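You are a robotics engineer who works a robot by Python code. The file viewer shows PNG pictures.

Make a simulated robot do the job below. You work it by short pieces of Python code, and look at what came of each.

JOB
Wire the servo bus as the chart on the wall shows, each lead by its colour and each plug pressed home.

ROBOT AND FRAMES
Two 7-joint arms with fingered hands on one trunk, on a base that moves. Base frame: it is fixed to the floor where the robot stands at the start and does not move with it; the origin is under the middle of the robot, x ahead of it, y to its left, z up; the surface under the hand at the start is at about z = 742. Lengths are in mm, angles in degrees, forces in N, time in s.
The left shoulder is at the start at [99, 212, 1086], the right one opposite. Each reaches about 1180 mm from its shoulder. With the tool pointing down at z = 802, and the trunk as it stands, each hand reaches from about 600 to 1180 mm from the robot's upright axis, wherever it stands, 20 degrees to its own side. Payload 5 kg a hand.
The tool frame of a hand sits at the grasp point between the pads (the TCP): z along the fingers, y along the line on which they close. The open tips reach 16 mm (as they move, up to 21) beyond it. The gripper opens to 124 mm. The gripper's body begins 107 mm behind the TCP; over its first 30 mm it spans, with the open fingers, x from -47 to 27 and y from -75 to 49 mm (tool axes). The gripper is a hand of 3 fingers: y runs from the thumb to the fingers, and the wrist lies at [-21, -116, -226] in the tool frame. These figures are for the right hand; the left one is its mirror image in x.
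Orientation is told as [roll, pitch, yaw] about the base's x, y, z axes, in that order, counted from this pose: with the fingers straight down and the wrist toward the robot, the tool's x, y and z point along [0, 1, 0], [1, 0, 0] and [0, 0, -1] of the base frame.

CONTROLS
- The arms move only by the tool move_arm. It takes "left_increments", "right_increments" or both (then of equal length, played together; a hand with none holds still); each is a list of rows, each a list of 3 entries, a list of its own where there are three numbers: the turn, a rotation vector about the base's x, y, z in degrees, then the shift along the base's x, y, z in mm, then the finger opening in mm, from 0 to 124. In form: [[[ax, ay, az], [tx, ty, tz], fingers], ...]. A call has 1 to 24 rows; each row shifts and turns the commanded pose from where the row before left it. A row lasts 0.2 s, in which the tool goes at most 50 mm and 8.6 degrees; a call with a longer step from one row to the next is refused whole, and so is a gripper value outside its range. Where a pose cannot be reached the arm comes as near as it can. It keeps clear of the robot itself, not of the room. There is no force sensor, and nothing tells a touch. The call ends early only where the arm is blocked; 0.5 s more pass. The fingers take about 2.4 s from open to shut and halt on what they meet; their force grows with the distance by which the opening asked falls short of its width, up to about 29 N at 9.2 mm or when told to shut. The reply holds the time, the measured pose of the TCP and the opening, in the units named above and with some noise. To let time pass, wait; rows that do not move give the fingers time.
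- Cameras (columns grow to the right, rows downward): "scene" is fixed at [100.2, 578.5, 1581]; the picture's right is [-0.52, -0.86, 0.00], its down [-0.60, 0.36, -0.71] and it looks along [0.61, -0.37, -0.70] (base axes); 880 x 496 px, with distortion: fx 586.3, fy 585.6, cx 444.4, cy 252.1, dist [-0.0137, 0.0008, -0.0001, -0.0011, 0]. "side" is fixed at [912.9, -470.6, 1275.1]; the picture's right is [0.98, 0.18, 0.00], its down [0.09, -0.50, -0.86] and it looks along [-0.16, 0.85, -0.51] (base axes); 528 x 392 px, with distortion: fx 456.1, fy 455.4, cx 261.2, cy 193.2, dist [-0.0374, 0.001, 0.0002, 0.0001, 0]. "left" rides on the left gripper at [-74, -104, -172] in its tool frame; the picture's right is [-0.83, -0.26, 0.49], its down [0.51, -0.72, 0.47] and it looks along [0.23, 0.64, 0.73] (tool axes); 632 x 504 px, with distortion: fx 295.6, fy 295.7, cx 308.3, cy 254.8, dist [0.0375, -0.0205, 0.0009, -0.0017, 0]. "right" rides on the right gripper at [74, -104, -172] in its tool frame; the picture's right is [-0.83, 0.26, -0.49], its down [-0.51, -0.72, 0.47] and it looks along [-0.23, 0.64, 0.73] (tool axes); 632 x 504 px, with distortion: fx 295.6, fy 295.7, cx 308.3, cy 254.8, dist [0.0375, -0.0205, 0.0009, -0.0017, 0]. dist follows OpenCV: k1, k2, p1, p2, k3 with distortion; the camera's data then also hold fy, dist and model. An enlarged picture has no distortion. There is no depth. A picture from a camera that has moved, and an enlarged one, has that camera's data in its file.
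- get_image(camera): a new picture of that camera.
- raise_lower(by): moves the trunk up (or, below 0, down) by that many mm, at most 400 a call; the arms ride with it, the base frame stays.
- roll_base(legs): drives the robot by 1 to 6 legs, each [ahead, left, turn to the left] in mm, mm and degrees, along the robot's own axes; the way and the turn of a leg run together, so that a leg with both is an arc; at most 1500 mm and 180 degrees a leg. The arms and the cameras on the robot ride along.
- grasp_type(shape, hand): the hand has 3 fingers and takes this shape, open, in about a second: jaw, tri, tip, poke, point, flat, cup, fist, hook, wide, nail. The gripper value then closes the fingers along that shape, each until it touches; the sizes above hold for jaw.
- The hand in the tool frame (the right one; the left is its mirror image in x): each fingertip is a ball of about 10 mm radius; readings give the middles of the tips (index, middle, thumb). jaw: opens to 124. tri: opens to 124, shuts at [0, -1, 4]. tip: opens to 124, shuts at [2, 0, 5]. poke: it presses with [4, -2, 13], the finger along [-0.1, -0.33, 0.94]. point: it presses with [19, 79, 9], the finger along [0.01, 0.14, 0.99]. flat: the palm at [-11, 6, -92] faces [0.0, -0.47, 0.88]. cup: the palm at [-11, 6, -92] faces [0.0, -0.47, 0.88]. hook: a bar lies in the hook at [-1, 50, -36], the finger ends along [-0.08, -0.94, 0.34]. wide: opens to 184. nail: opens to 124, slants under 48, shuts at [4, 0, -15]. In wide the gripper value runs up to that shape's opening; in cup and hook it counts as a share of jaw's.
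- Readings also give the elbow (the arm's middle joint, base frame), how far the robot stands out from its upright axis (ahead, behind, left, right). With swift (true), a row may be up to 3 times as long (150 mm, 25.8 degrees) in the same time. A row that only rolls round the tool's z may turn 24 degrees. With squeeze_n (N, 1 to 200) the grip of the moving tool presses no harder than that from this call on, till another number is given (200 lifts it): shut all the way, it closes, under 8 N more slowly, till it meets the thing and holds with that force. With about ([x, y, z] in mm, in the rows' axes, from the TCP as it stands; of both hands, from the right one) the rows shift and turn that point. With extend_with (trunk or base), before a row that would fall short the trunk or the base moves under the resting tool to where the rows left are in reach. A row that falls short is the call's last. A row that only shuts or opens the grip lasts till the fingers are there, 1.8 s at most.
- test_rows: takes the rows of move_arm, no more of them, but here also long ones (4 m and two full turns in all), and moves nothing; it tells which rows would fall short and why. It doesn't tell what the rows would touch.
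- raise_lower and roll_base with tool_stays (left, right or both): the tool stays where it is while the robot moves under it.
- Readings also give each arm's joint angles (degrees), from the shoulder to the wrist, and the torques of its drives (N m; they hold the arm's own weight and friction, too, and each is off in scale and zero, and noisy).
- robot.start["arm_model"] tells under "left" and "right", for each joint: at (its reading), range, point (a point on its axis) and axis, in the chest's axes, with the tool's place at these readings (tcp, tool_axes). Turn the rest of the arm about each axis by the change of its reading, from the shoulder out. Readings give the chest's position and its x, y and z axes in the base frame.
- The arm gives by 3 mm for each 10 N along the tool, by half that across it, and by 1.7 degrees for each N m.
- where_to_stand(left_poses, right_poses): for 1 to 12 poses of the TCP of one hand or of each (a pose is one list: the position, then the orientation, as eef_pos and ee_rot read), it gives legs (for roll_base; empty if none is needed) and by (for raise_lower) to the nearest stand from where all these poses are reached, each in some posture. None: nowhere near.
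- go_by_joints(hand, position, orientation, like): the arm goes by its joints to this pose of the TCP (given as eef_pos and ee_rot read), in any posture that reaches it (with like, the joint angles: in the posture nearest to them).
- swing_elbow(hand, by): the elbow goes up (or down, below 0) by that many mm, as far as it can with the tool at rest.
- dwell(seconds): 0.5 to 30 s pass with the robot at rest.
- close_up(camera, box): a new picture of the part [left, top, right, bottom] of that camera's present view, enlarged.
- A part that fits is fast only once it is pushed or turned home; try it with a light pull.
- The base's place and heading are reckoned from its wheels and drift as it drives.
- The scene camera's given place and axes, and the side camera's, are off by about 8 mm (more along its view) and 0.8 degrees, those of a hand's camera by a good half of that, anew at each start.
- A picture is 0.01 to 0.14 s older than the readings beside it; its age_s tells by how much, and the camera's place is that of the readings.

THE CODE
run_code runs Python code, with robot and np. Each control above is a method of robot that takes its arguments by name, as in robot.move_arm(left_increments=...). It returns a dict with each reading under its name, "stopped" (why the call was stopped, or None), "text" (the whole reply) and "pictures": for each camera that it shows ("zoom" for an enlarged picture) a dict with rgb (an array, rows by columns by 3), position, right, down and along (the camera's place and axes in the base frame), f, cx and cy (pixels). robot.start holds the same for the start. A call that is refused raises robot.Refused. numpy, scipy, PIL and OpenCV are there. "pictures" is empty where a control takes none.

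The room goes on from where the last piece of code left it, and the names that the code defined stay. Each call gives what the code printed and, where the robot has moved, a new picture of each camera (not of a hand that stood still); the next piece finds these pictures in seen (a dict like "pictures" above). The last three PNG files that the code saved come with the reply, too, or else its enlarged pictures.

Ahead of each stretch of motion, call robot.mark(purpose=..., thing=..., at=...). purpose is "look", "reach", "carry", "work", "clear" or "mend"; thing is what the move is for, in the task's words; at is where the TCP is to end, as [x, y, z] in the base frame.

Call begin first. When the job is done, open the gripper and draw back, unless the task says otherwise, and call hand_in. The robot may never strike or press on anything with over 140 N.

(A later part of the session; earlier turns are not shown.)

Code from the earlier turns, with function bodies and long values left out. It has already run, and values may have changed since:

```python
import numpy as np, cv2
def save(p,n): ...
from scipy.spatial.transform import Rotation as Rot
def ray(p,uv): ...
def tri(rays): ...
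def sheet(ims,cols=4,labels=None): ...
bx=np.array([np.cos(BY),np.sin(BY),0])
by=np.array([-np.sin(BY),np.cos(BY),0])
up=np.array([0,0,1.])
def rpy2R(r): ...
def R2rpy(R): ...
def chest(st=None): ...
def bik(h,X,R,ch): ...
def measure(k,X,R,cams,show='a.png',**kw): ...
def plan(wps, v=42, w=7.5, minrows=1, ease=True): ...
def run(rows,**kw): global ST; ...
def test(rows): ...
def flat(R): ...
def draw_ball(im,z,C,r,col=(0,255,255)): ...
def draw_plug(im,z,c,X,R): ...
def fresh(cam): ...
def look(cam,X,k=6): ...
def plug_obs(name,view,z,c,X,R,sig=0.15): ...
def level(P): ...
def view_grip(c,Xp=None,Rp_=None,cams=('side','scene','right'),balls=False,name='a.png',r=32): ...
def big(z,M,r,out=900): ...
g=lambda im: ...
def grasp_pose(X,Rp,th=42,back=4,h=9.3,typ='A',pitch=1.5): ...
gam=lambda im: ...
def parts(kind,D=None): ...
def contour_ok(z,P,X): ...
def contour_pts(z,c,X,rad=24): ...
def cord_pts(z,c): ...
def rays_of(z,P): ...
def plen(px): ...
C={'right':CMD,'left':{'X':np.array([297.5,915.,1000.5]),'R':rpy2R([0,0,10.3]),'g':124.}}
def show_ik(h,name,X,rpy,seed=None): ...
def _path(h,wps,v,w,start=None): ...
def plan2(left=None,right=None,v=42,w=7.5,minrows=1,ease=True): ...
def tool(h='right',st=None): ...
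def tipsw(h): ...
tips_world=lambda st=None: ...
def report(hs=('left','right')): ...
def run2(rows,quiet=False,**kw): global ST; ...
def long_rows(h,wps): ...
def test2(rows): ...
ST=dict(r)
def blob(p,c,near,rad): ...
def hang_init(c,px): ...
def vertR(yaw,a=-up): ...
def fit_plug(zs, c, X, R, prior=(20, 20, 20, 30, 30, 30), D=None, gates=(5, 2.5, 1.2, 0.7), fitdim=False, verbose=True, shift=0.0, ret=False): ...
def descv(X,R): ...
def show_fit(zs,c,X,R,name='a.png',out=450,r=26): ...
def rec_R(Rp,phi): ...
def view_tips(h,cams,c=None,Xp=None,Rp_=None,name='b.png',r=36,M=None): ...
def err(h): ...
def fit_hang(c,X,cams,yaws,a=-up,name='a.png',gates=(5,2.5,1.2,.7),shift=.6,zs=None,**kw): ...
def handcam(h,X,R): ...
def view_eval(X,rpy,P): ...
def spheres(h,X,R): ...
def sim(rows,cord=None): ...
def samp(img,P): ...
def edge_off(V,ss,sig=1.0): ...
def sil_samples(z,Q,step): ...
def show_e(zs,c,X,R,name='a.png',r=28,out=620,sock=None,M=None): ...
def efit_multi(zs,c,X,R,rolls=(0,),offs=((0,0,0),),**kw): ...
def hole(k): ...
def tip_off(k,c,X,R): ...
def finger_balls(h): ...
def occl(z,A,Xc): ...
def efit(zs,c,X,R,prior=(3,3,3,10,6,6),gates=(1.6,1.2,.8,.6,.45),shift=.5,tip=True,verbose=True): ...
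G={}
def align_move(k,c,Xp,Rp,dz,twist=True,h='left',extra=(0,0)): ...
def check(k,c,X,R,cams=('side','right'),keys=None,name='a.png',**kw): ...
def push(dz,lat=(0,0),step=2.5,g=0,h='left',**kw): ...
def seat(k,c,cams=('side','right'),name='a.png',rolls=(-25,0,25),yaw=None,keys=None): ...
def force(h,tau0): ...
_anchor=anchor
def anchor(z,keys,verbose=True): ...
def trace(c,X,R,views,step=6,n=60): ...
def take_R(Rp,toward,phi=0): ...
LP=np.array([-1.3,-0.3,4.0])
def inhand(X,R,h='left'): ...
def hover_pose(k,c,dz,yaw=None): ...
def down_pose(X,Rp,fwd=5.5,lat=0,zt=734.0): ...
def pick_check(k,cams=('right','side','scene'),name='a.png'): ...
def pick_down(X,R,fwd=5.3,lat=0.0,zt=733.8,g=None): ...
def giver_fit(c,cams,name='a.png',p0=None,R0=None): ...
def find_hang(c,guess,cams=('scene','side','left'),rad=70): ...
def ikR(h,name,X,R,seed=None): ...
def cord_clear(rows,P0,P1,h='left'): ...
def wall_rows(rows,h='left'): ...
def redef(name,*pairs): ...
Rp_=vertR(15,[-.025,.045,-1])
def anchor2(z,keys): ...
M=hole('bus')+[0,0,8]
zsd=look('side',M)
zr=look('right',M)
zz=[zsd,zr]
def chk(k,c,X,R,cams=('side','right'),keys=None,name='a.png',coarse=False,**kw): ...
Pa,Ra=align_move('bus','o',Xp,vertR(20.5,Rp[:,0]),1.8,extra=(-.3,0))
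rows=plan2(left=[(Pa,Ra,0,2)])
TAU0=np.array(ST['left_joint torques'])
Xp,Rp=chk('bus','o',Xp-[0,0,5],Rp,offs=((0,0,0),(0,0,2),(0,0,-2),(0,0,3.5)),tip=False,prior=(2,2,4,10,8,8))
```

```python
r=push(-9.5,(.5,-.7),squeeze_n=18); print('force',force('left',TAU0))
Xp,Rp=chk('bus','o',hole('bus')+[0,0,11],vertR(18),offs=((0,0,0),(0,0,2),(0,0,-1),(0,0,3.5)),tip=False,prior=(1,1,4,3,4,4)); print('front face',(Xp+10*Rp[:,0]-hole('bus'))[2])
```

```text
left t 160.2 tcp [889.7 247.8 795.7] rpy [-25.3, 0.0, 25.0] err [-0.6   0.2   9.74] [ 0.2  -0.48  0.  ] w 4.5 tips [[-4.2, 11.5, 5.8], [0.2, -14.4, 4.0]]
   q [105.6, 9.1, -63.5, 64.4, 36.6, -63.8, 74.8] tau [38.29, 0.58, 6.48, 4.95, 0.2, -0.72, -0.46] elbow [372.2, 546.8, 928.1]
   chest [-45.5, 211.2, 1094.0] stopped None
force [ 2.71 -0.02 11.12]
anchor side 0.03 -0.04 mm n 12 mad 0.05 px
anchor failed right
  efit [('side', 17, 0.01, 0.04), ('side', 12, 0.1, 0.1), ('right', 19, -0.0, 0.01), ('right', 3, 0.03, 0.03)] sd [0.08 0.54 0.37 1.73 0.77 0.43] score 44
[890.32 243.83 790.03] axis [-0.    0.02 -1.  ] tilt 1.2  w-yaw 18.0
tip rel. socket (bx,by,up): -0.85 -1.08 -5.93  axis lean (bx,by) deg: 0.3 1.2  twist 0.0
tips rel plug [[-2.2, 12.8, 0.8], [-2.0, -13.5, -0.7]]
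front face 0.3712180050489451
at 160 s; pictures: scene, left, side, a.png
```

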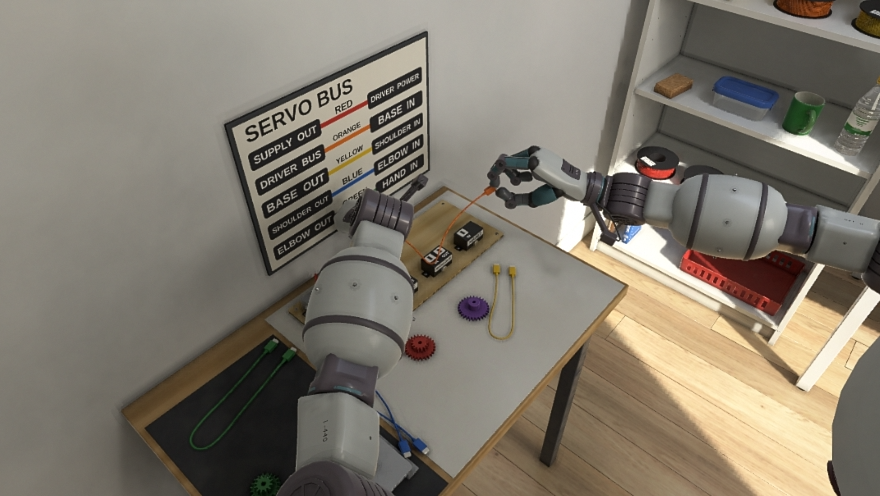

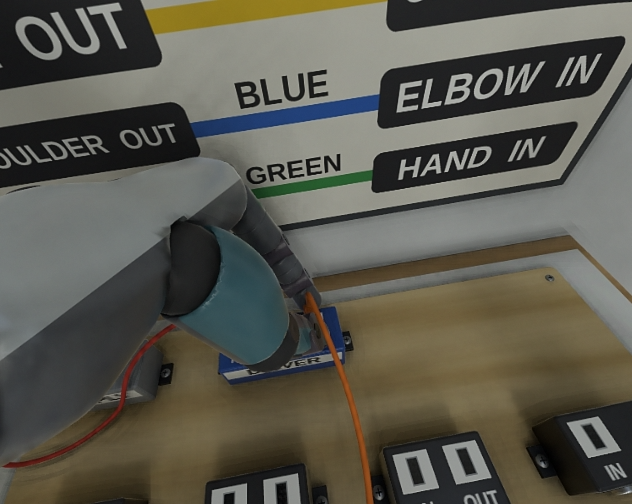

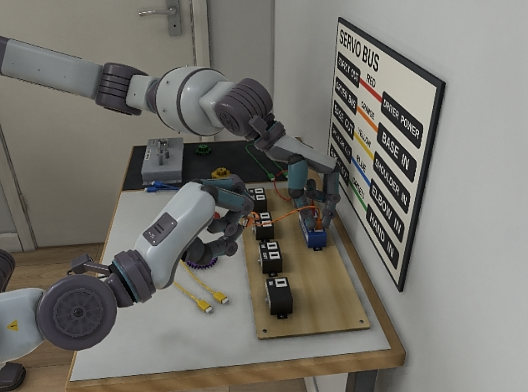

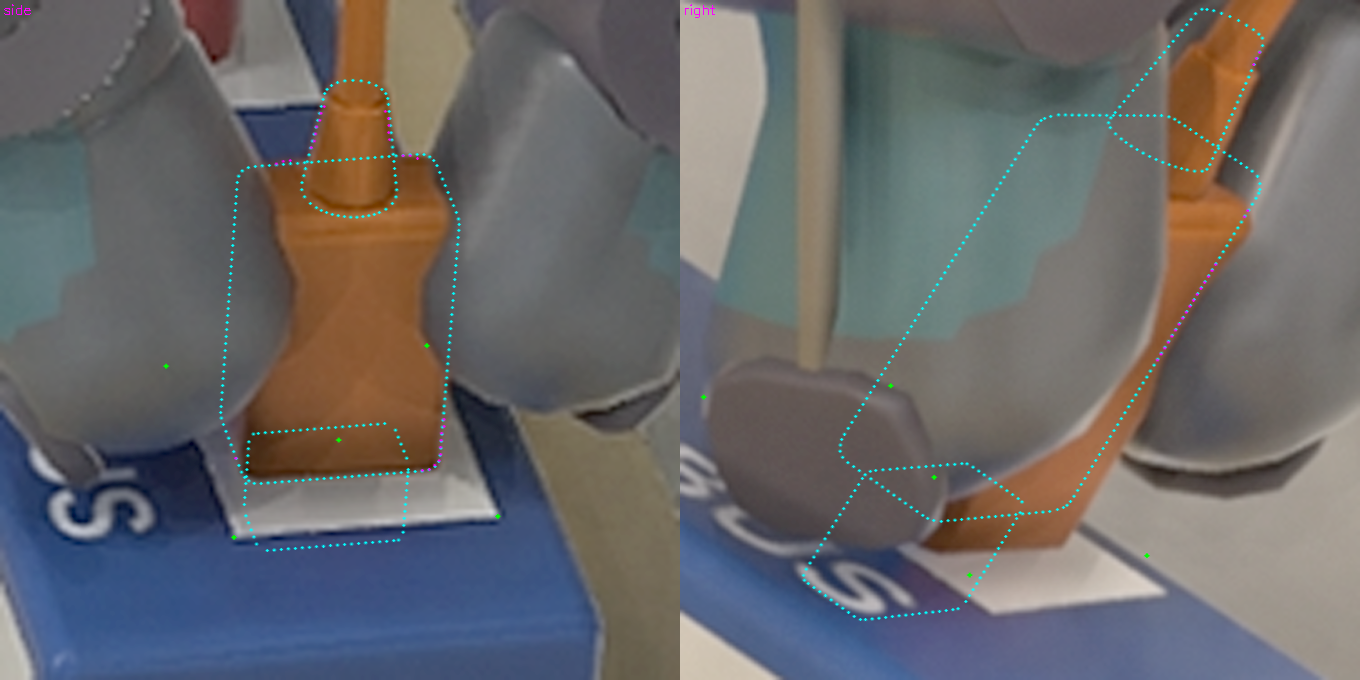

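```python
rows={'left':[[[0,0,0],[0,0,-2],0],[[0,0,0],[0,0,0],0]]+[[[0,0,0],[0,0,4.5],0]]*3}
r=run2(rows); print('force',force('left',TAU0))
Xp,Rp=chk('bus','o',hole('bus')+[0,0,10.2],vertR(18),offs=((0,0,0),(0,0,1)),tip=False,prior=(.5,.5,4,3,4,4),coarse=True); print('front face',(Xp+10*Rp[:,0]-hole('bus'))[2])
Xt,Rt=tool('right'); Xe=Xt+Rt@np.array([13,-4,-4.])
zs=[look(k,Xe) for k in('scene','side','right')]
ims=[]
for z in zs:
    s=z['f']/np.linalg.norm(Xe-z['position']); ims.append(gam(big(z,Xe,int(28*s),500)['rgb']))
save(sheet(ims,3),'b.png')
```

```text
left t 161.7 tcp [890.1 248.5 797.7] rpy [-25.1, 0.5, 25.1] err [-0.2   0.9   0.24] [0.17 0.06 0.1 ] w 4.2 tips [[-4.2, 11.5, 5.8], [0.4, -15.2, 3.7]]
   q [105.7, 9.0, -63.2, 64.5, 36.7, -64.6, 74.6] tau [52.1, -1.16, 14.12, 8.87, -0.59, 1.58, 0.01] elbow [372.1, 543.7, 927.1]
   chest [-43.8, 211.6, 1092.6] stopped None
force [ 1.53 -0.16 -3.87]
anchor side 0.01 -0.04 mm n 18 mad 0.07 px
coarse right [1.33 1.67]
anchor right -0.71 -0.60 mm n 19 mad 0.07 px
  efit [('side', 23, 0.04, 0.07), ('side', 15, 0.18, 0.18), ('right', 68, 0.04, 0.13), ('right', 15, -0.04, 0.05)] sd [0.06 0.12 0.08 0.99 0.35 0.37] score 69
[890.25 244.99 789.26] axis [-0.   -0.06 -1.  ] tilt 3.3  w-yaw 25.5
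tip rel. socket (bx,by,up): -0.99 -1.16 -6.67  axis lean (bx,by) deg: -1.3 -3.1  twist 7.5
tips rel plug [[-5.1, 12.7, 3.4], [-4.7, -14.0, -1.9]]
front face -0.3795635542394393
at 162 s; pictures: scene, side, a.png, b.png
```

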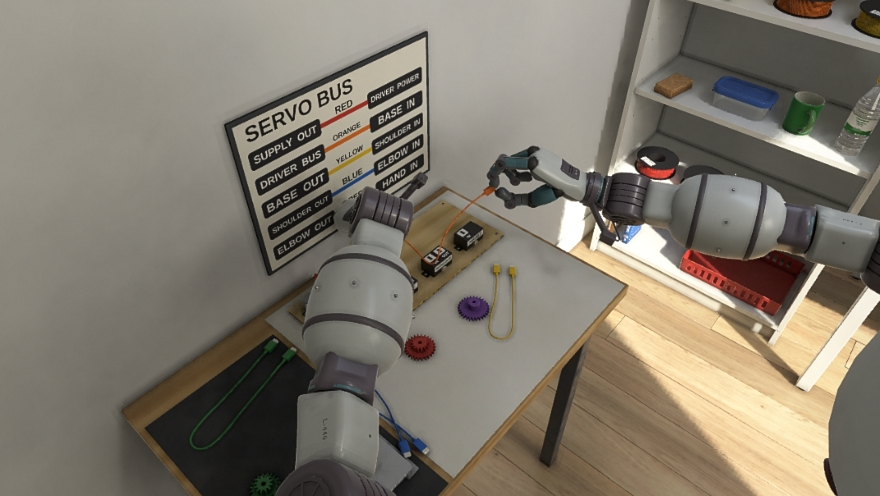

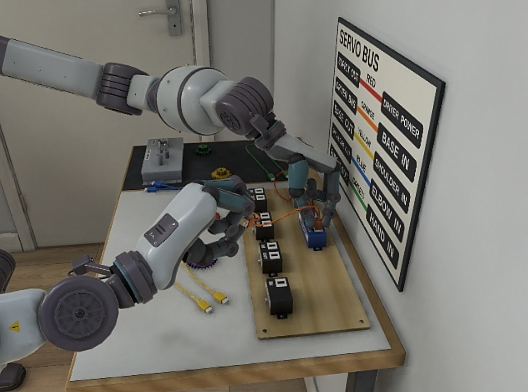

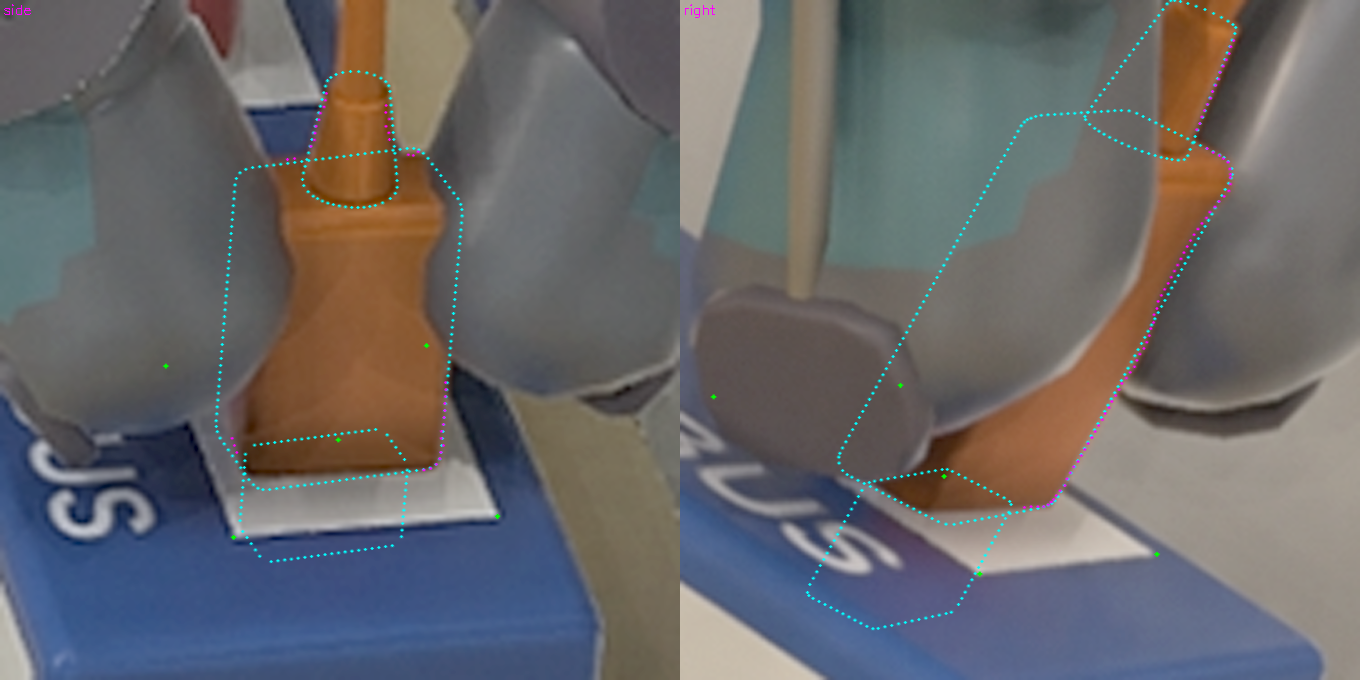

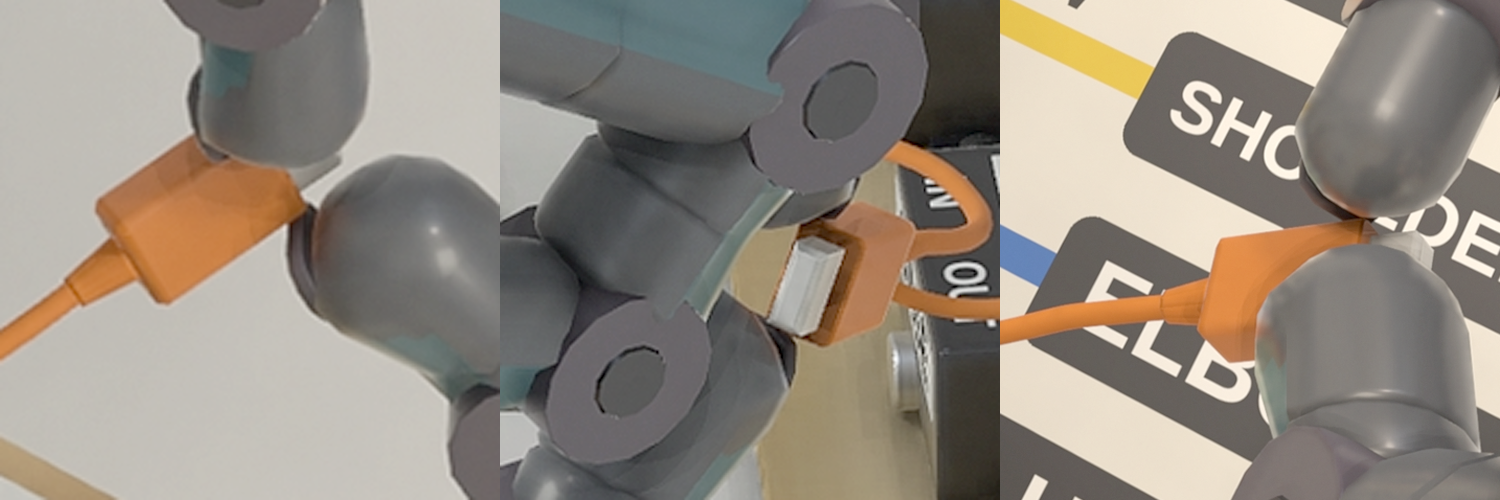

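```python
for z in zs: z['fb']=finger_balls('right')
best=None
for yw in(0,25,45):
  for pt in(-30,0,30):
    R0=Rt@Rot.from_euler('zy',[yw*(-1),pt],degrees=True).as_matrix()@np.diag([-1.,1,-1])
    Xc,Rc,sc=fit_plug(zs,'o',Xe,R0,verbose=False,ret=True,shift=1.5)
    if best is None or sc>best[2]: best=(Xc,Rc,sc)
Xg,Rg=efit_multi(zs,'o',best[0],best[1],shift=1.5)
G['gp']=Rt.T@(Xg-Xt); G['gR']=Rt.T@Rg; print(G['gp'],G['gR'].T,'balls',(tipsw('right')[[0,2]]-Xg)@Rg); show_e(zs,'o',Xg,Rg,out=500)
```

```text
efit [('scene', 17, 0.0, 0.1), ('side', 30, -0.05, 0.3), ('side', 9, -0.23, 0.28), ('right', 41, 0.02, 0.07), ('right', 7, -0.01, 0.24), ('right', 8, -0.04, 0.08)] sd [0.14 0.1  0.1  0.94 0.69 0.24] score 59
[797.88  55.58 908.84] axis [ 0.72 -0.42  0.56] tilt 123.8  w-yaw 110.5
[ 5.69 -2.74  3.24] [[-0.81  0.58 -0.1 ]
 [ 0.58  0.81 -0.06]
 [ 0.04 -0.1  -0.99]] balls [[ 10.16  13.18  14.71]
 [ -3.52 -10.6   20.92]]
at 162 s; pictures: a.png
```

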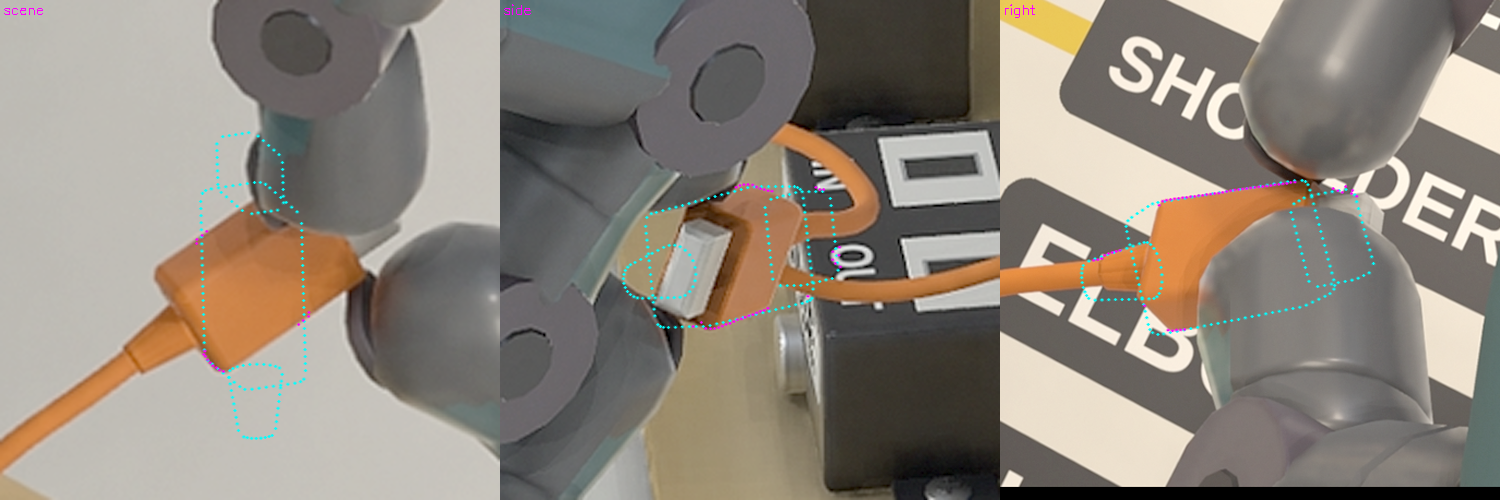

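```python
bs=[big(z,Xe,int(28*z['f']/np.linalg.norm(Xe-z['position'])),500) for z in zs]
A_,e1=tri([ray(bs[0],(132,252)),ray(bs[2],(222,298))]); B_,e2=tri([ray(bs[0],(322,160)),ray(bs[1],(303,287)),ray(bs[2],(425,262))])
a_=(B_-A_)/np.linalg.norm(B_-A_); print(A_,e1,B_,e2,np.linalg.norm(B_-A_),a_)
best=None
for ro in range(0,180,20):
    w_=np.cross(a_,up); w_/=np.linalg.norm(w_); R0=np.array([a_,w_,np.cross(a_,w_)]).T@Rot.from_euler('x',ro,degrees=True).as_matrix()
    t=efit(zs,'o',A_+10*a_,R0,verbose=False,shift=1.5,gates=(2.5,1.8,1.2,.8,.6),prior=(3,3,3,15,10,10))
    if best is None or t[2]>best[2]: best=t
Xg,Rg=efit_multi(zs,'o',best[0],best[1],shift=1.5)
if (Rt.T@Rg)[1,1]<0: Rg=Rg@np.diag([1,-1,-1.])
G['gp']=Rt.T@(Xg-Xt); G['gR']=Rt.T@Rg; print(G['gp'],G['gR'].T,'balls',(tipsw('right')[[0,2]]-Xg)@Rg); show_e(zs,'o',Xg,Rg,out=500)
```

```text
[799.64  62.43 905.65] [0.003479538365909689, 0.00347953836584903] [795.58  40.69 916.38] [2.9517582870323555, 1.4249648966739938, 2.445368710601734] 24.587661040505125 [-0.17 -0.88  0.44]
  efit [('scene', 92, 0.06, 0.07), ('scene', 14, -0.09, 0.11), ('scene', 26, 0.14, 0.14), ('side', 39, 0.02, 0.04), ('right', 63, 0.03, 0.05), ('right', 17, -0.04, 0.26), ('right', 13, -0.06, 0.06)] sd [0.07 0.07 0.06 0.86 0.2  0.14] score 195
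[798.25  54.41 910.05] axis [-0.11 -0.89  0.45] tilt 116.5  w-yaw -116.8
[ 4.64 -1.93  2.15] [[-0.5   0.08 -0.86]
 [ 0.12  0.99  0.02]
 [ 0.85 -0.1  -0.51]] balls [[ 13.63  14.     7.37]
 [ 15.75 -13.94   9.76]]
at 162 s; pictures: a.png
```

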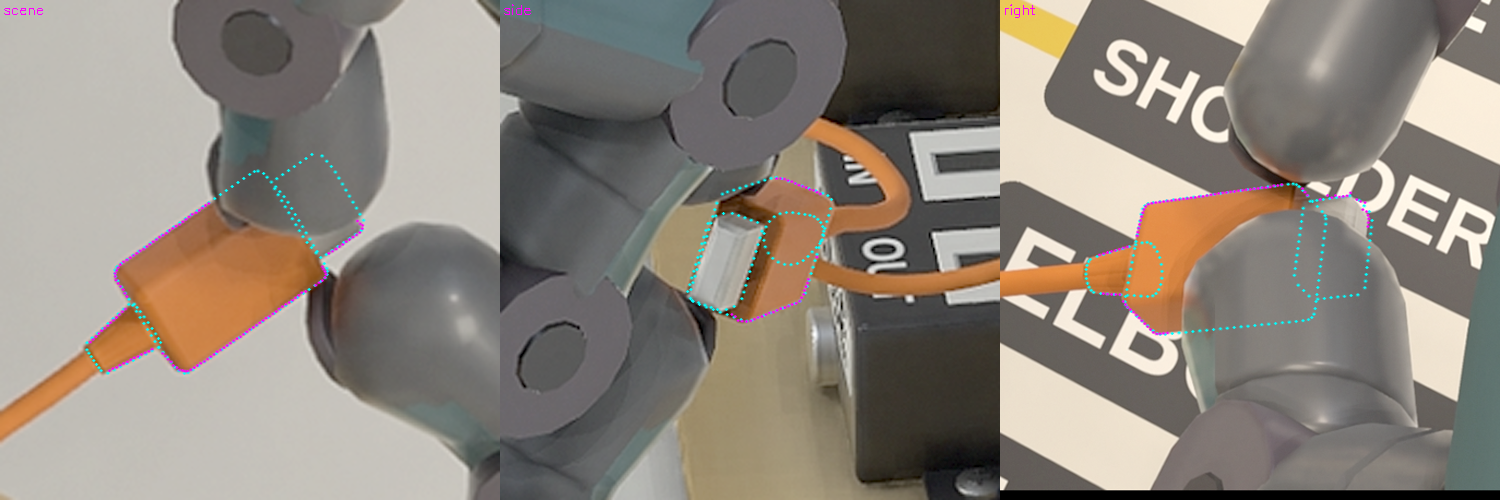

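```python
ch=chest()
def ho(P,rpyR,phi=0,back=6.0,verbose=True):
    P=np.array(P,float); Rr=rpy2R(rpyR); Xr=P-Rr@G['gp']; Rp=Rr@G['gR']; Rl=take_R(Rp,up-by*.7,phi); Xl=P-back*Rp[:,0]-Rl@LP
    if verbose:
        print('--- plug',P,'a',Rp[:,0],'left rpy',R2rpy(Rl))
        show_ik('right','',Xr,rpyR); show_ik('left','',Xl,R2rpy(Rl))
        (A,ra),(B,rb)=spheres('left',Xl,Rl),spheres('right',Xr,Rr); D=np.linalg.norm(A[:,None]-B[None],axis=2)-ra[:,None]-rb[None]
        ang=lambda R1,R2:np.degrees(Rot.from_matrix(R1@R2.T).magnitude())
        print('   apart %.0f lowest %.0f %.0f turn right %.0f left %.0f + %.0f span %.0f'%(D.min(),(A[:,2]-ra).min(),(B[:,2]-rb).min(),ang(Rr,C['right']['R']),ang(Rl,C['left']['R']),ang(Rl,rpy2R([0,0,-72])),np.linalg.norm(P-hole('bus')-[0,0,30])))
    return Xr,Rr,Xl,Rl,Rp
for rp in((85,0,18),(100,0,18),(90,-20,25),(90,0,35),(90,-30,35),(100,-20,35)):
    ho((720,270,930),rp)
```

```text
--- plug [720. 270. 930.] a [ 0.35 -0.83 -0.43] left rpy [ 15.99 -63.6  -84.81]
right  err 0.1 margin 35 [ 127.   51. -110.   92.   36.   25.  137.] elbow [ 392. -283. 1071.] wrist [683.  17. 924.]
left  err 0.0 margin 57 [113.  37. -87.  82.  16.  41.  59.] elbow [275. 747. 986.] wrist [654. 525. 930.]
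   apart 18 lowest 868 862 turn right 92 left 105 + 65 span 210
--- plug [720. 270. 930.] a [ 0.31 -0.7  -0.65] left rpy [ 10.99 -48.85 -80.62]
right  err 0.0 margin 39 [115.  51. -99.  90.  44.  32. 132.] elbow [ 390. -277. 1007.] wrist [680.  26. 865.]
left  err 0.0 margin 44 [ 87.  21. -34.  84. 110. -57. -62.] elbow [271. 643. 820.] wrist [656. 516. 998.]
   apart 18 lowest 912 803 turn right 102 left 103 + 50 span 210
--- plug [720. 270. 930.] a [ 0.59 -0.68 -0.45] left rpy [  45.57  -50.29 -102.04]
right  err 0.0 margin 46 [112.  47. -94.  81.  29.  44. 126.] elbow [ 403. -253.  991.] wrist [727.  22. 867.]
left  err 0.0 margin 53 [111.  40. -82.  91.   5.  28.  47.] elbow [254. 766. 981.] wrist [616. 510. 957.]
   apart 18 lowest 876 805 turn right 85 left 114 + 64 span 210
--- plug [720. 270. 930.] a [ 0.56 -0.66 -0.5 ] left rpy [ 13.86 -58.71 -65.94]
right  err 0.0 margin 20 [ 126.   44. -111.   76.   24.   50.  151.] elbow [ 427. -231. 1062.] wrist [757.  18. 904.]
left  err 0.0 margin 47 [108.  42. -80.  97.  20.  13.  49.] elbow [240. 775. 968.] wrist [583. 493. 953.]
   apart 18 lowest 891 842 turn right 101 left 93 + 61 span 210
--- plug [720. 270. 930.] a [ 0.75 -0.52 -0.4 ] left rpy [  56.62  -43.69 -100.15]
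right  err 0.0 margin 45 [110.  40. -91.  68.  23.  62. 126.] elbow [ 427. -204.  970.] wrist [780.  34. 851.]
left  err 0.0 margin 44 [104.  41. -74.  99.  -6.  14.  43.] elbow [233. 772. 943.] wrist [571. 486. 958.]
   apart 18 lowest 865 789 turn right 86 left 115 + 67 span 210
--- plug [720. 270. 930.] a [ 0.68 -0.45 -0.58] left rpy [ 38.22 -42.37 -83.29]
right  err 0.0 margin 35 [111.  39. -95.  67.  28.  64. 136.] elbow [ 431. -196.  972.] wrist [777.  41. 830.]
left  err 0.0 margin 42 [122.  42. -93. 101.  23.   5.  34.] elbow [ 252.  781. 1047.] wrist [567. 473. 999.]
   apart 18 lowest 911 768 turn right 99 left 104 + 55 span 210
at 162 s; pictures: none, as the robot has not moved
```

```python
for P,rp,ph in(((720,270,940),(100,0,18),-20),((740,240,950),(105,0,18),-20),((740,240,950),(110,0,15),-15),((740,240,950),(110,0,25),-15),((760,230,950),(115,0,20),-15)):
    ho(P,rp,ph)
print(ST['left_joint angles'],ST['right_joint angles'])
print(robot.start['arm_model']['left'])
```

```text
--- plug [720. 270. 940.] a [ 0.31 -0.7  -0.65] left rpy [ 30.99 -48.85 -80.62]
right  err 0.0 margin 39 [116.  51. -99.  90.  45.  32. 133.] elbow [ 390. -279. 1013.] wrist [680.  26. 875.]
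left  err 0.0 margin 45 [120.  42. -91.  98.  20.  11.  44.] elbow [ 252.  780. 1036.] wrist [583. 488. 994.]
   apart 15 lowest 918 813 turn right 102 left 101 + 56 span 216
--- plug [740. 240. 950.] a [ 0.29 -0.64 -0.71] left rpy [ 29.95 -43.9  -79.86]
right  err 0.0 margin 35 [115.  51. -99.  86.  45.  38. 136.] elbow [ 387. -281. 1008.] wrist [698.   2. 866.]
left  err 0.0 margin 40 [ 129.   37. -100.   95.   27.   10.   42.] elbow [ 284.  751. 1093.] wrist [ 604.  453. 1026.]
   apart 15 lowest 933 804 turn right 105 left 101 + 52 span 206
--- plug [740. 240. 950.] a [ 0.24 -0.59 -0.77] left rpy [ 24.07 -38.94 -82.28]
right  err 0.0 margin 41 [109.  51. -93.  88.  51.  37. 131.] elbow [ 380. -282.  981.] wrist [683.  13. 848.]
left  err 0.0 margin 37 [ 133.   35. -103.   90.   -1.   19.   75.] elbow [ 296.  735. 1119.] wrist [ 636.  459. 1052.]
   apart 16 lowest 940 786 turn right 108 left 104 + 45 span 206
--- plug [740. 240. 950.] a [ 0.34 -0.54 -0.77] left rpy [ 24.07 -38.94 -72.28]
right  err 0.0 margin 27 [ 115.   48. -101.   80.   42.   48.  144.] elbow [ 404. -257. 1006.] wrist [723.   6. 848.]
left  err 0.1 margin 31 [ 138.   35. -110.   97.   44.    5.   35.] elbow [ 289.  738. 1152.] wrist [ 599.  438. 1052.]
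   apart 16 lowest 940 786 turn right 111 left 96 + 45 span 206
--- plug [760. 230. 950.] a [ 0.27 -0.51 -0.82] left rpy [ 23.31 -33.98 -76.83]
right  err 0.0 margin 32 [111.  47. -97.  80.  48.  47. 140.] elbow [ 399. -257.  983.] wrist [720.   8. 830.]
left  err 0.0 margin 52 [109.  30. -65.  89.  98. -34. -44.] elbow [307. 702. 966.] wrist [ 640.  430. 1073.]
   apart 16 lowest 945 768 turn right 113 left 100 + 40 span 192
[105.7, 9.0, -63.2, 64.5, 36.7, -64.6, 74.6] [88.3, 66.0, -61.1, 94.2, 36.9, 20.7, 38.9]
{'at': [26.88, 68.34, 48.27, 112.83, 76.3, -95.59, 6.15], 'range': [[-66.0, 170.0], [-23.0, 147.0], [-147.0, 147.0], [2.0, 144.0], [-164.0, 164.0], [-115.0, 115.0], [-172.0, 172.0]], 'point': [[20.0, 128.0, 0.0], [20.0, 211.7, 0.0], [44.0, 345.1, -47.3], [109.9, 666.2, -124.5], [146.7, 685.8, 15.2], [204.7, 653.7, 308.1], [257.4, 653.7, 292.2]], 'axis': [[0.0, -1.0, 0.0], [0.8919, 0.0, 0.4522], [-0.1669, -0.9294, 0.3292], [0.9454, -0.2457, -0.2143], [-0.1934, 0.1067, -0.9753], [-0.0311, -0.9942, -0.1026], [-0.9571, 0.0, 0.2897]], 'slides': [False, False, False, False, False, False, False], 'tcp': [431.3, 632.4, 194.4], 'tool_axes': [[0.0, 1.0, 0.0], [0.8074, 0.0, 0.59], [0.59, 0.0, -0.8074]]}
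at 162 s; pictures: none, as the robot has not moved
```

```python
def ho2(P,a,toward,phi=0,back=6.0):
    a=np.array(a,float); a/=np.linalg.norm(a); n=np.array(toward,float); n=n-(n@a)*a; n/=np.linalg.norm(n); Rp=np.array([a,np.cross(n,a),n]).T
    Rr=Rp@G['gR'].T; P=np.array(P,float); Xr=P-Rr@G['gp']; Rl=take_R(Rp,bx-.3*by,phi); Xl=P-back*a-Rl@LP
    print('--- plug',P,'right rpy',R2rpy(Rr),'left rpy',R2rpy(Rl))
    show_ik('right','',Xr,R2rpy(Rr)); show_ik('left','',Xl,R2rpy(Rl))
    (A,ra),(B,rb)=spheres('left',Xl,Rl),spheres('right',Xr,Rr); D=np.linalg.norm(A[:,None]-B[None],axis=2)-ra[:,None]-rb[None]
    ang=lambda R1,R2:np.degrees(Rot.from_matrix(R1@R2.T).magnitude())
    print('   apart %.0f lowest %.0f %.0f turn right %.0f left %.0f + %.0f span %.0f wall %.0f'%(D.min(),(A[:,2]-ra).min(),(B[:,2]-rb).min(),ang(Rr,C['right']['R']),ang(Rl,C['left']['R']),ang(Rl,rpy2R([0,0,-72])),np.linalg.norm(P-hole('bus')-[0,0,30]),986-max((A@bx+ra).max(),(B@bx+rb).max())))
    return Xr,Rr,Xl,Rl,Rp
ho2((750,210,950),-by,-bx)
ho2((750,210,960),-by-.3*up,-bx)
ho2((750,210,960),-by-.3*up+.25*bx,-bx)
ho2((750,210,960),-by-.2*up+.3*bx,-bx,-15);
```

```text
--- plug [750. 210. 950.] right rpy [ 97.63 -82.79 -20.26] left rpy [-90.     0.    17.98]
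right  err 0.0 margin 62 [ 88.  47. -61.  81.  32.  52.  53.] elbow [ 350. -264.  877.] wrist [712. -13. 830.]
left  err 0.0 margin 41 [ 76.  18. -37.  99.  42. -28.  89.] elbow [222. 606. 743.] wrist [567. 398. 927.]
   apart 20 lowest 866 768 turn right 39 left 65 + 120 span 202 wall 152
--- plug [750. 210. 960.] right rpy [134.89 -68.11 -56.68] left rpy [-73.3    0.    17.98]
right  err 0.0 margin 59 [ 81.  41. -54.  81.  41.  56.  50.] elbow [ 341. -231.  827.] wrist [698.  28. 788.]
left  err 0.0 margin 42 [ 85.  21. -41. 101.  41. -45.  89.] elbow [259. 633. 797.] wrist [ 568.  395. 1006.]
   apart 20 lowest 944 725 turn right 51 left 48 + 111 span 209 wall 152
--- plug [750. 210. 960.] right rpy [145.06 -69.25 -53.25] left rpy [-73.74  -3.84  30.9 ]
right  err 0.0 margin 46 [ 87.  37. -58.  69.  33.  69.  66.] elbow [ 374. -198.  843.] wrist [751.  26. 782.]
left  err 0.0 margin 36 [ 78.  15. -37. 107.  16. -52. 100.] elbow [243. 580. 749.] wrist [529. 349. 996.]
   apart 20 lowest 935 720 turn right 60 left 49 + 118 span 209 wall 165
--- plug [750. 210. 960.] right rpy [140.59 -74.51 -46.16] left rpy [-64.14  -3.17  34.07]
right  err 0.0 margin 44 [ 91.  38. -61.  67.  29.  70.  70.] elbow [ 384. -200.  863.] wrist [768.  12. 799.]
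left  err 0.0 margin 36 [ 84.  16. -42. 108.  15. -65. 102.] elbow [272. 591. 785.] wrist [ 526.  327. 1034.]
   apart 19 lowest 953 737 turn right 58 left 40 + 117 span 209 wall 167
at 162 s; pictures: none, as the robot has not moved
```

```python
Xr,Rr,Xl,Rl,Rpg=ho2((745,205,980),-by-.12*up,-bx)
Pg=np.array([745,205,980.])
Xc0,Rc0=C['left']['X'].copy(),C['left']['R'].copy()
wait=Xl+85*by+[0,0,45]
pre={'left':[[[0,0,0],[0,0,-2],0],[[0,0,0],[0,0,0],22]]}
C['left']['X']=Xc0-[0,0,2]; C['left']['g']=22
rows=plan2(left=[(Xc0-32*Rc0[:,2]+[0,0,8],Rc0,22,2),(Xc0+[0,0,125]+55*by-45*bx,rpy2R([-42,0,22]),22),(wait,Rl,22)],
           right=[(C['right']['X']+[-3,3,6],C['right']['R'],0,3),(Xr,Rr,0,8)],v=38,w=6.5)
sim(rows,cord=[hole('bus')+[0,0,27],('right',[12,-3,16])]); wall_rows(rows)
C['left']['X']=Xc0; C['left']['g']=0
test2(rows)
```

```text
--- plug [745. 205. 980.] right rpy [122.95 -77.36 -45.24] left rpy [-83.16   0.    17.98]
right  err 0.0 margin 60 [ 86.  46. -57.  84.  37.  51.  52.] elbow [ 345. -263.  867.] wrist [702.  -3. 837.]
left  err 0.0 margin 41 [ 80.  19. -38. 102.  40. -38.  91.] elbow [244. 614. 768.] wrist [562. 394. 986.]
   apart 20 lowest 924 775 turn right 44 left 58 + 116 span 228 wall 158
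14 rows; hands apart [132, 139, 151, 184, 202, 205, 202, 194, 183, 169, 153, 134, 119, 111] 
 wall min 9 lowest 775 cord span [221, 222, 222, 223, 223, 221, 219, 216, 214, 214, 216, 222, 228, 232]
[(8, 5), (9, 5), (10, 5), (20, 5), (36, 5), (53, 5), (69, 5), (84, 5), (98, 5), (113, 5), (128, 5), (142, 5), (152, 5), (157, 5)]
every row is in reach
left fingertips at the last pose, as now bent (base frame): [[729.0, 293.0, 1031.0], [691.0, 363.0, 1025.0], [703.0, 287.0, 1027.0]]
right fingertips at the last pose, as now bent (base frame): [[743.0, 189.0, 991.0], [746.0, 134.0, 966.0], [741.0, 189.0, 964.0]]
at 162 s; pictures: scene, side
```

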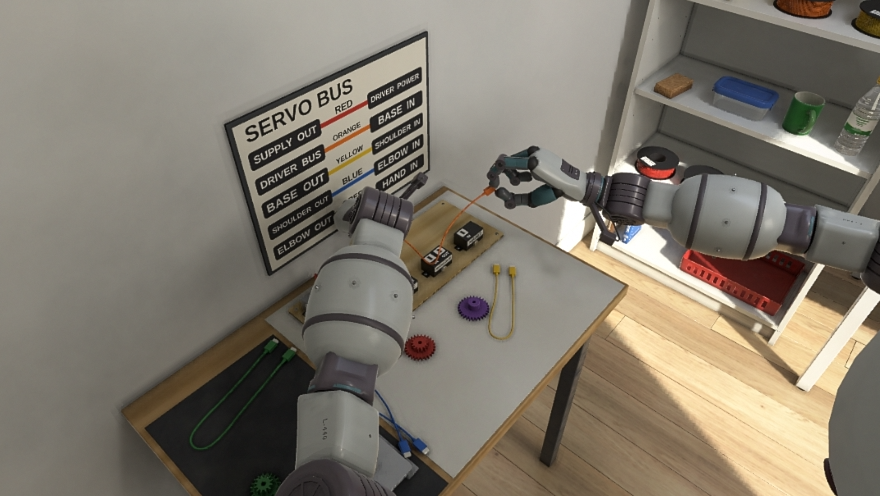

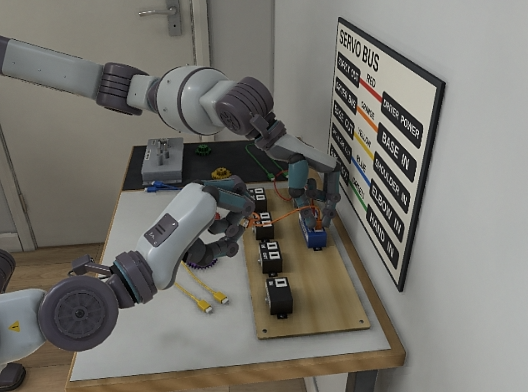

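```python
robot.mark(purpose='clear',thing='orange plug in DRIVER BUS',at=(Xc0+[0,0,30]).round().tolist())
run2(pre,quiet=True)
robot.mark(purpose='carry',thing='second orange plug to the left hand',at=Xr.round().tolist())
r=run2(rows)
Xg,Rg=giver_fit('o',('scene','side','left','right'),p0=G['gp'],R0=G['gR'])
```

```text
left t 166.7 tcp [ 716.5  295.4 1027.5] rpy [-83.2, -0.1, 18.0] err [ 0.56 -0.13  2.6 ] [-0.01 -0.11  0.02] w 22.5 tips [[-1.9, 21.1, 5.1], [0.6, -23.3, 4.1]]
   q [83.0, 29.1, -36.3, 106.9, 49.8, -38.7, 91.6] tau [38.02, 6.17, 11.93, 8.09, 0.18, 1.92, -0.17] elbow [223.8, 690.9, 806.2]
right t 166.7 tcp [749.5 203.6 980.7] rpy [123.0, -77.4, -45.1] err [ 0.22  1.9  -0.07] [-0.02 -0.04  0.19] w 5.8 tips [[5.8, 12.3, -13.1], [2.2, -15.1, -17.2]]
   q [87.2, 46.4, -59.1, 83.5, 38.6, 51.9, 50.7] tau [28.22, 14.77, 20.89, 7.76, 1.15, 0.94, 0.3] elbow [348.4, -263.1, 872.8]
   chest [-43.2, 210.7, 1092.9] stopped None
  efit [('scene', 98, 0.05, 0.06), ('scene', 10, -0.08, 0.09), ('scene', 7, 0.06, 0.06), ('side', 10, -0.12, 0.25), ('left', 24, -0.0, 0.01), ('left', 19, 0.05, 0.05), ('right', 9, -0.02, 0.04), ('right', 7, 0.22, 0.26), ('right', 2, 0.06, 0.11)] sd [0.12 0.1  0.11 0.57 0.28 0.27] score 136
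[747.53 207.25 980.45] axis [ 0.31 -0.94 -0.13] tilt 82.7  w-yaw -49.7
in tool [ 2.57 -1.11  3.08] [-0.5   0.07 -0.86] [0.07 1.   0.04] balls [[ 13.24  13.03  10.33]
 [ 16.72 -14.69  10.58]]
at 167 s; pictures: scene, right, left, side, a.png
```

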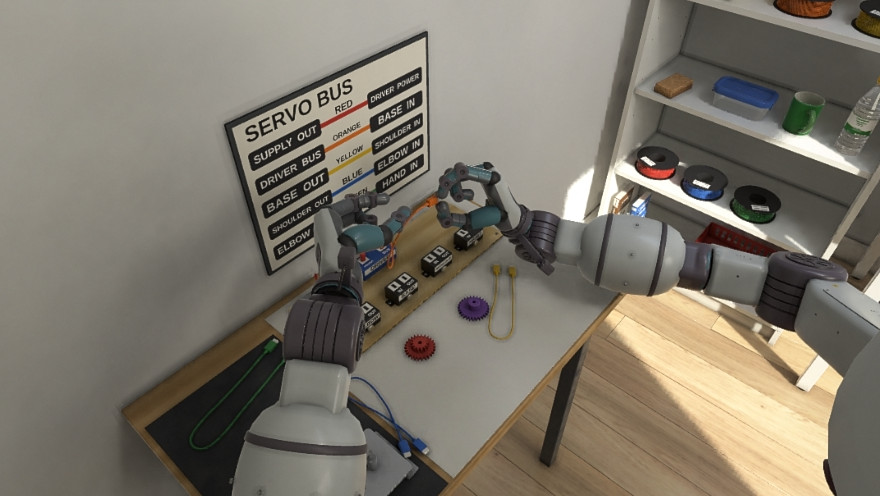

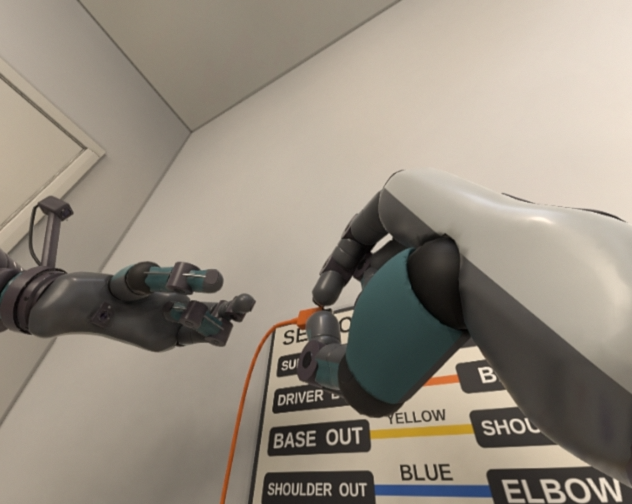

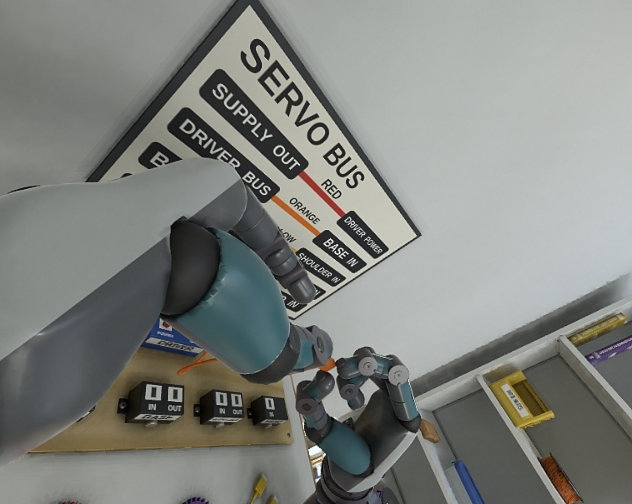

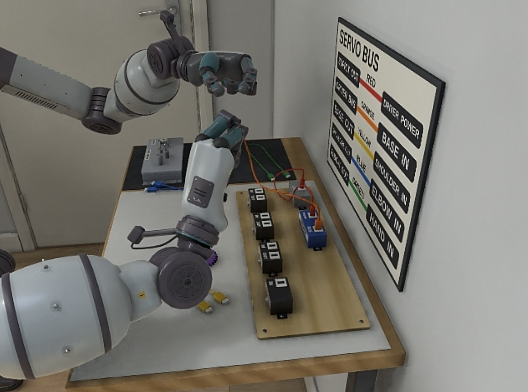

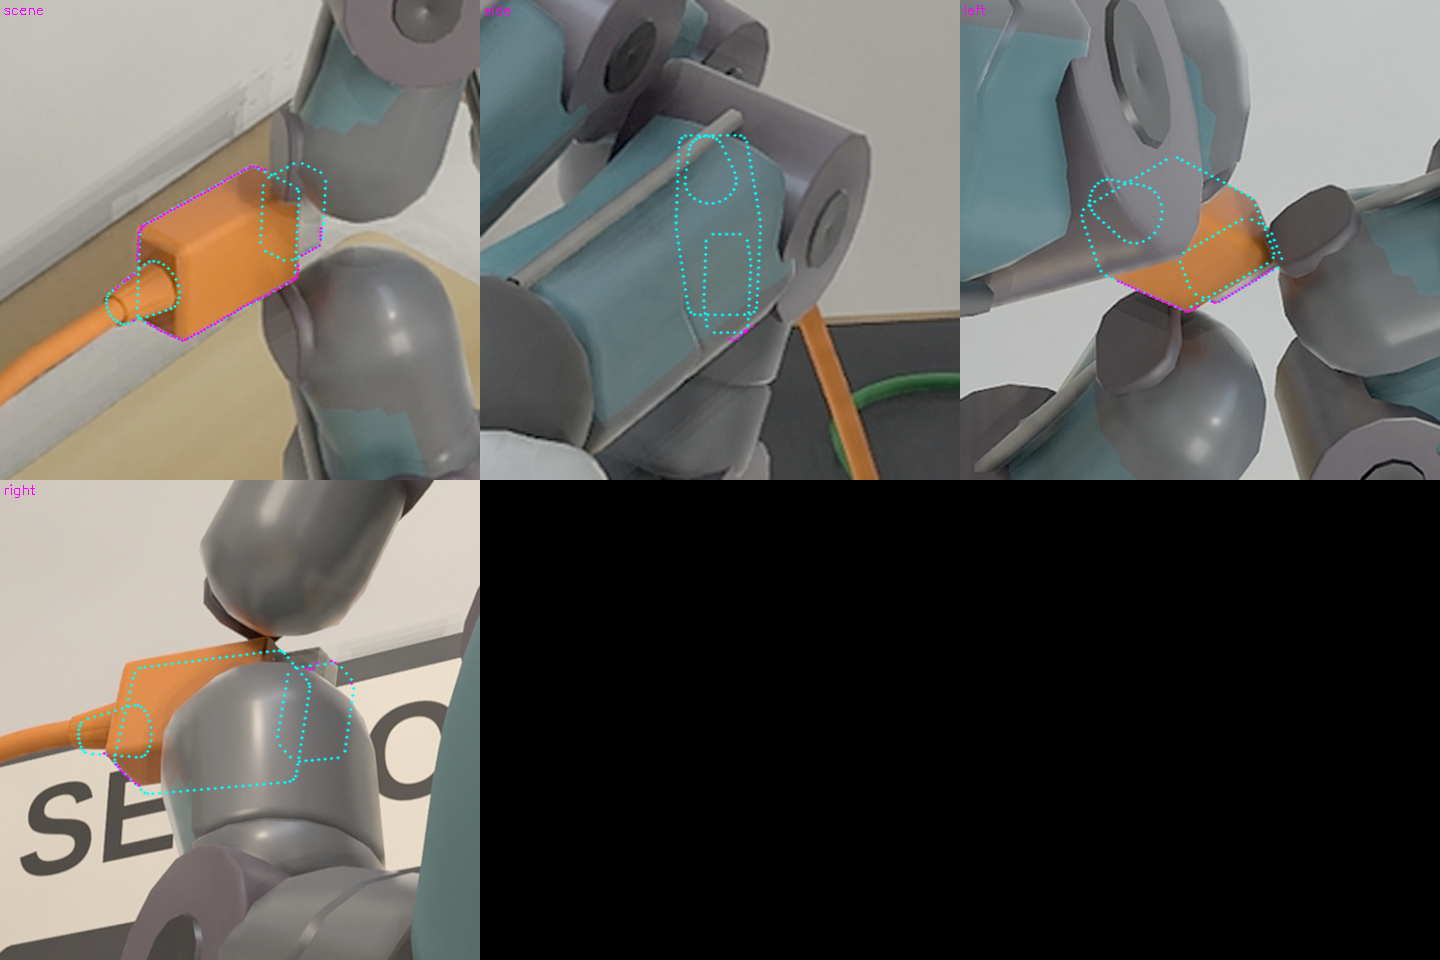

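```python
Xg=Xg*0.7+0.3*(tool('right')[0]+tool('right')[1]@np.array([4.64,-1.93,2.15]))
Rl=take_R(Rg,bx); Xl=Xg-6.3*Rg[:,0]-Rl@np.array([-.9,-.8,4.5])-np.array([0,0,1.5])
rows=plan2(left=[(Xl-38*Rg[:,0]+[0,0,18],Rl,20),(Xl-14*Rg[:,0]+[0,0,4],Rl,20,1.5),(Xl,Rl,19,2)])
robot.mark(purpose='reach',thing='second orange plug in the right hand',at=Xl.round().tolist())
r=run2(rows)
zs=[look(k,Xg) for k in('scene','left','right')]
for z in zs: z['fb']=finger_balls('right')+finger_balls('left')
X1,R1=efit_multi(zs,'o',Xg,Rg,shift=1.5,tip=False,prior=(2,2,2,3,3,3),offs=((0,0,0),(1,0,0),(-1,0,0),(0,0,1),(0,0,-1)))
print('tips rel plug',(tipsw('left')[[0,2]]-X1)@R1,[z['shift'] for z in zs]); show_e(zs,'o',X1,R1,out=480); view_tips('left',('scene','left','right'),'o',X1,R1)
```

```text
left t 168.4 tcp [744.7 217.9 979.8] rpy [-82.7, 3.1, 18.1] err [0.48 0.22 0.56] [-0.08  0.09 -0.2 ] w 20.9 tips [[-1.8, 19.9, 5.8], [-0.1, -21.0, 3.9]]
   q [82.3, 20.4, -39.7, 101.8, 41.1, -39.4, 95.0] tau [38.37, 1.77, 10.59, 10.6, 0.07, 1.89, -0.14] elbow [248.6, 625.5, 784.6]
   chest [-43.2, 210.7, 1092.7] stopped None
  efit [('scene', 54, 0.0, 0.04), ('scene', 8, 0.0, 0.01), ('left', 20, 0.04, 0.07), ('right', 34, -0.01, 0.03), ('right', 4, -0.07, 0.07)] sd [0.78 0.44 0.72 1.41 0.36 0.27] score 103
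[747.69 206.63 979.52] axis [ 0.3  -0.95 -0.11] tilt 83.6  w-yaw -47.2
tips rel plug [[ -5.93   0.67 -20.5 ]
 [ -7.56  -0.9   20.41]] [array([-0., -0.,  0.]), array([0.39, 0.67, 0.02]), array([-0.72,  0.2 ,  0.36])]
at 168 s; pictures: scene, left, side, a.png, b.png
```

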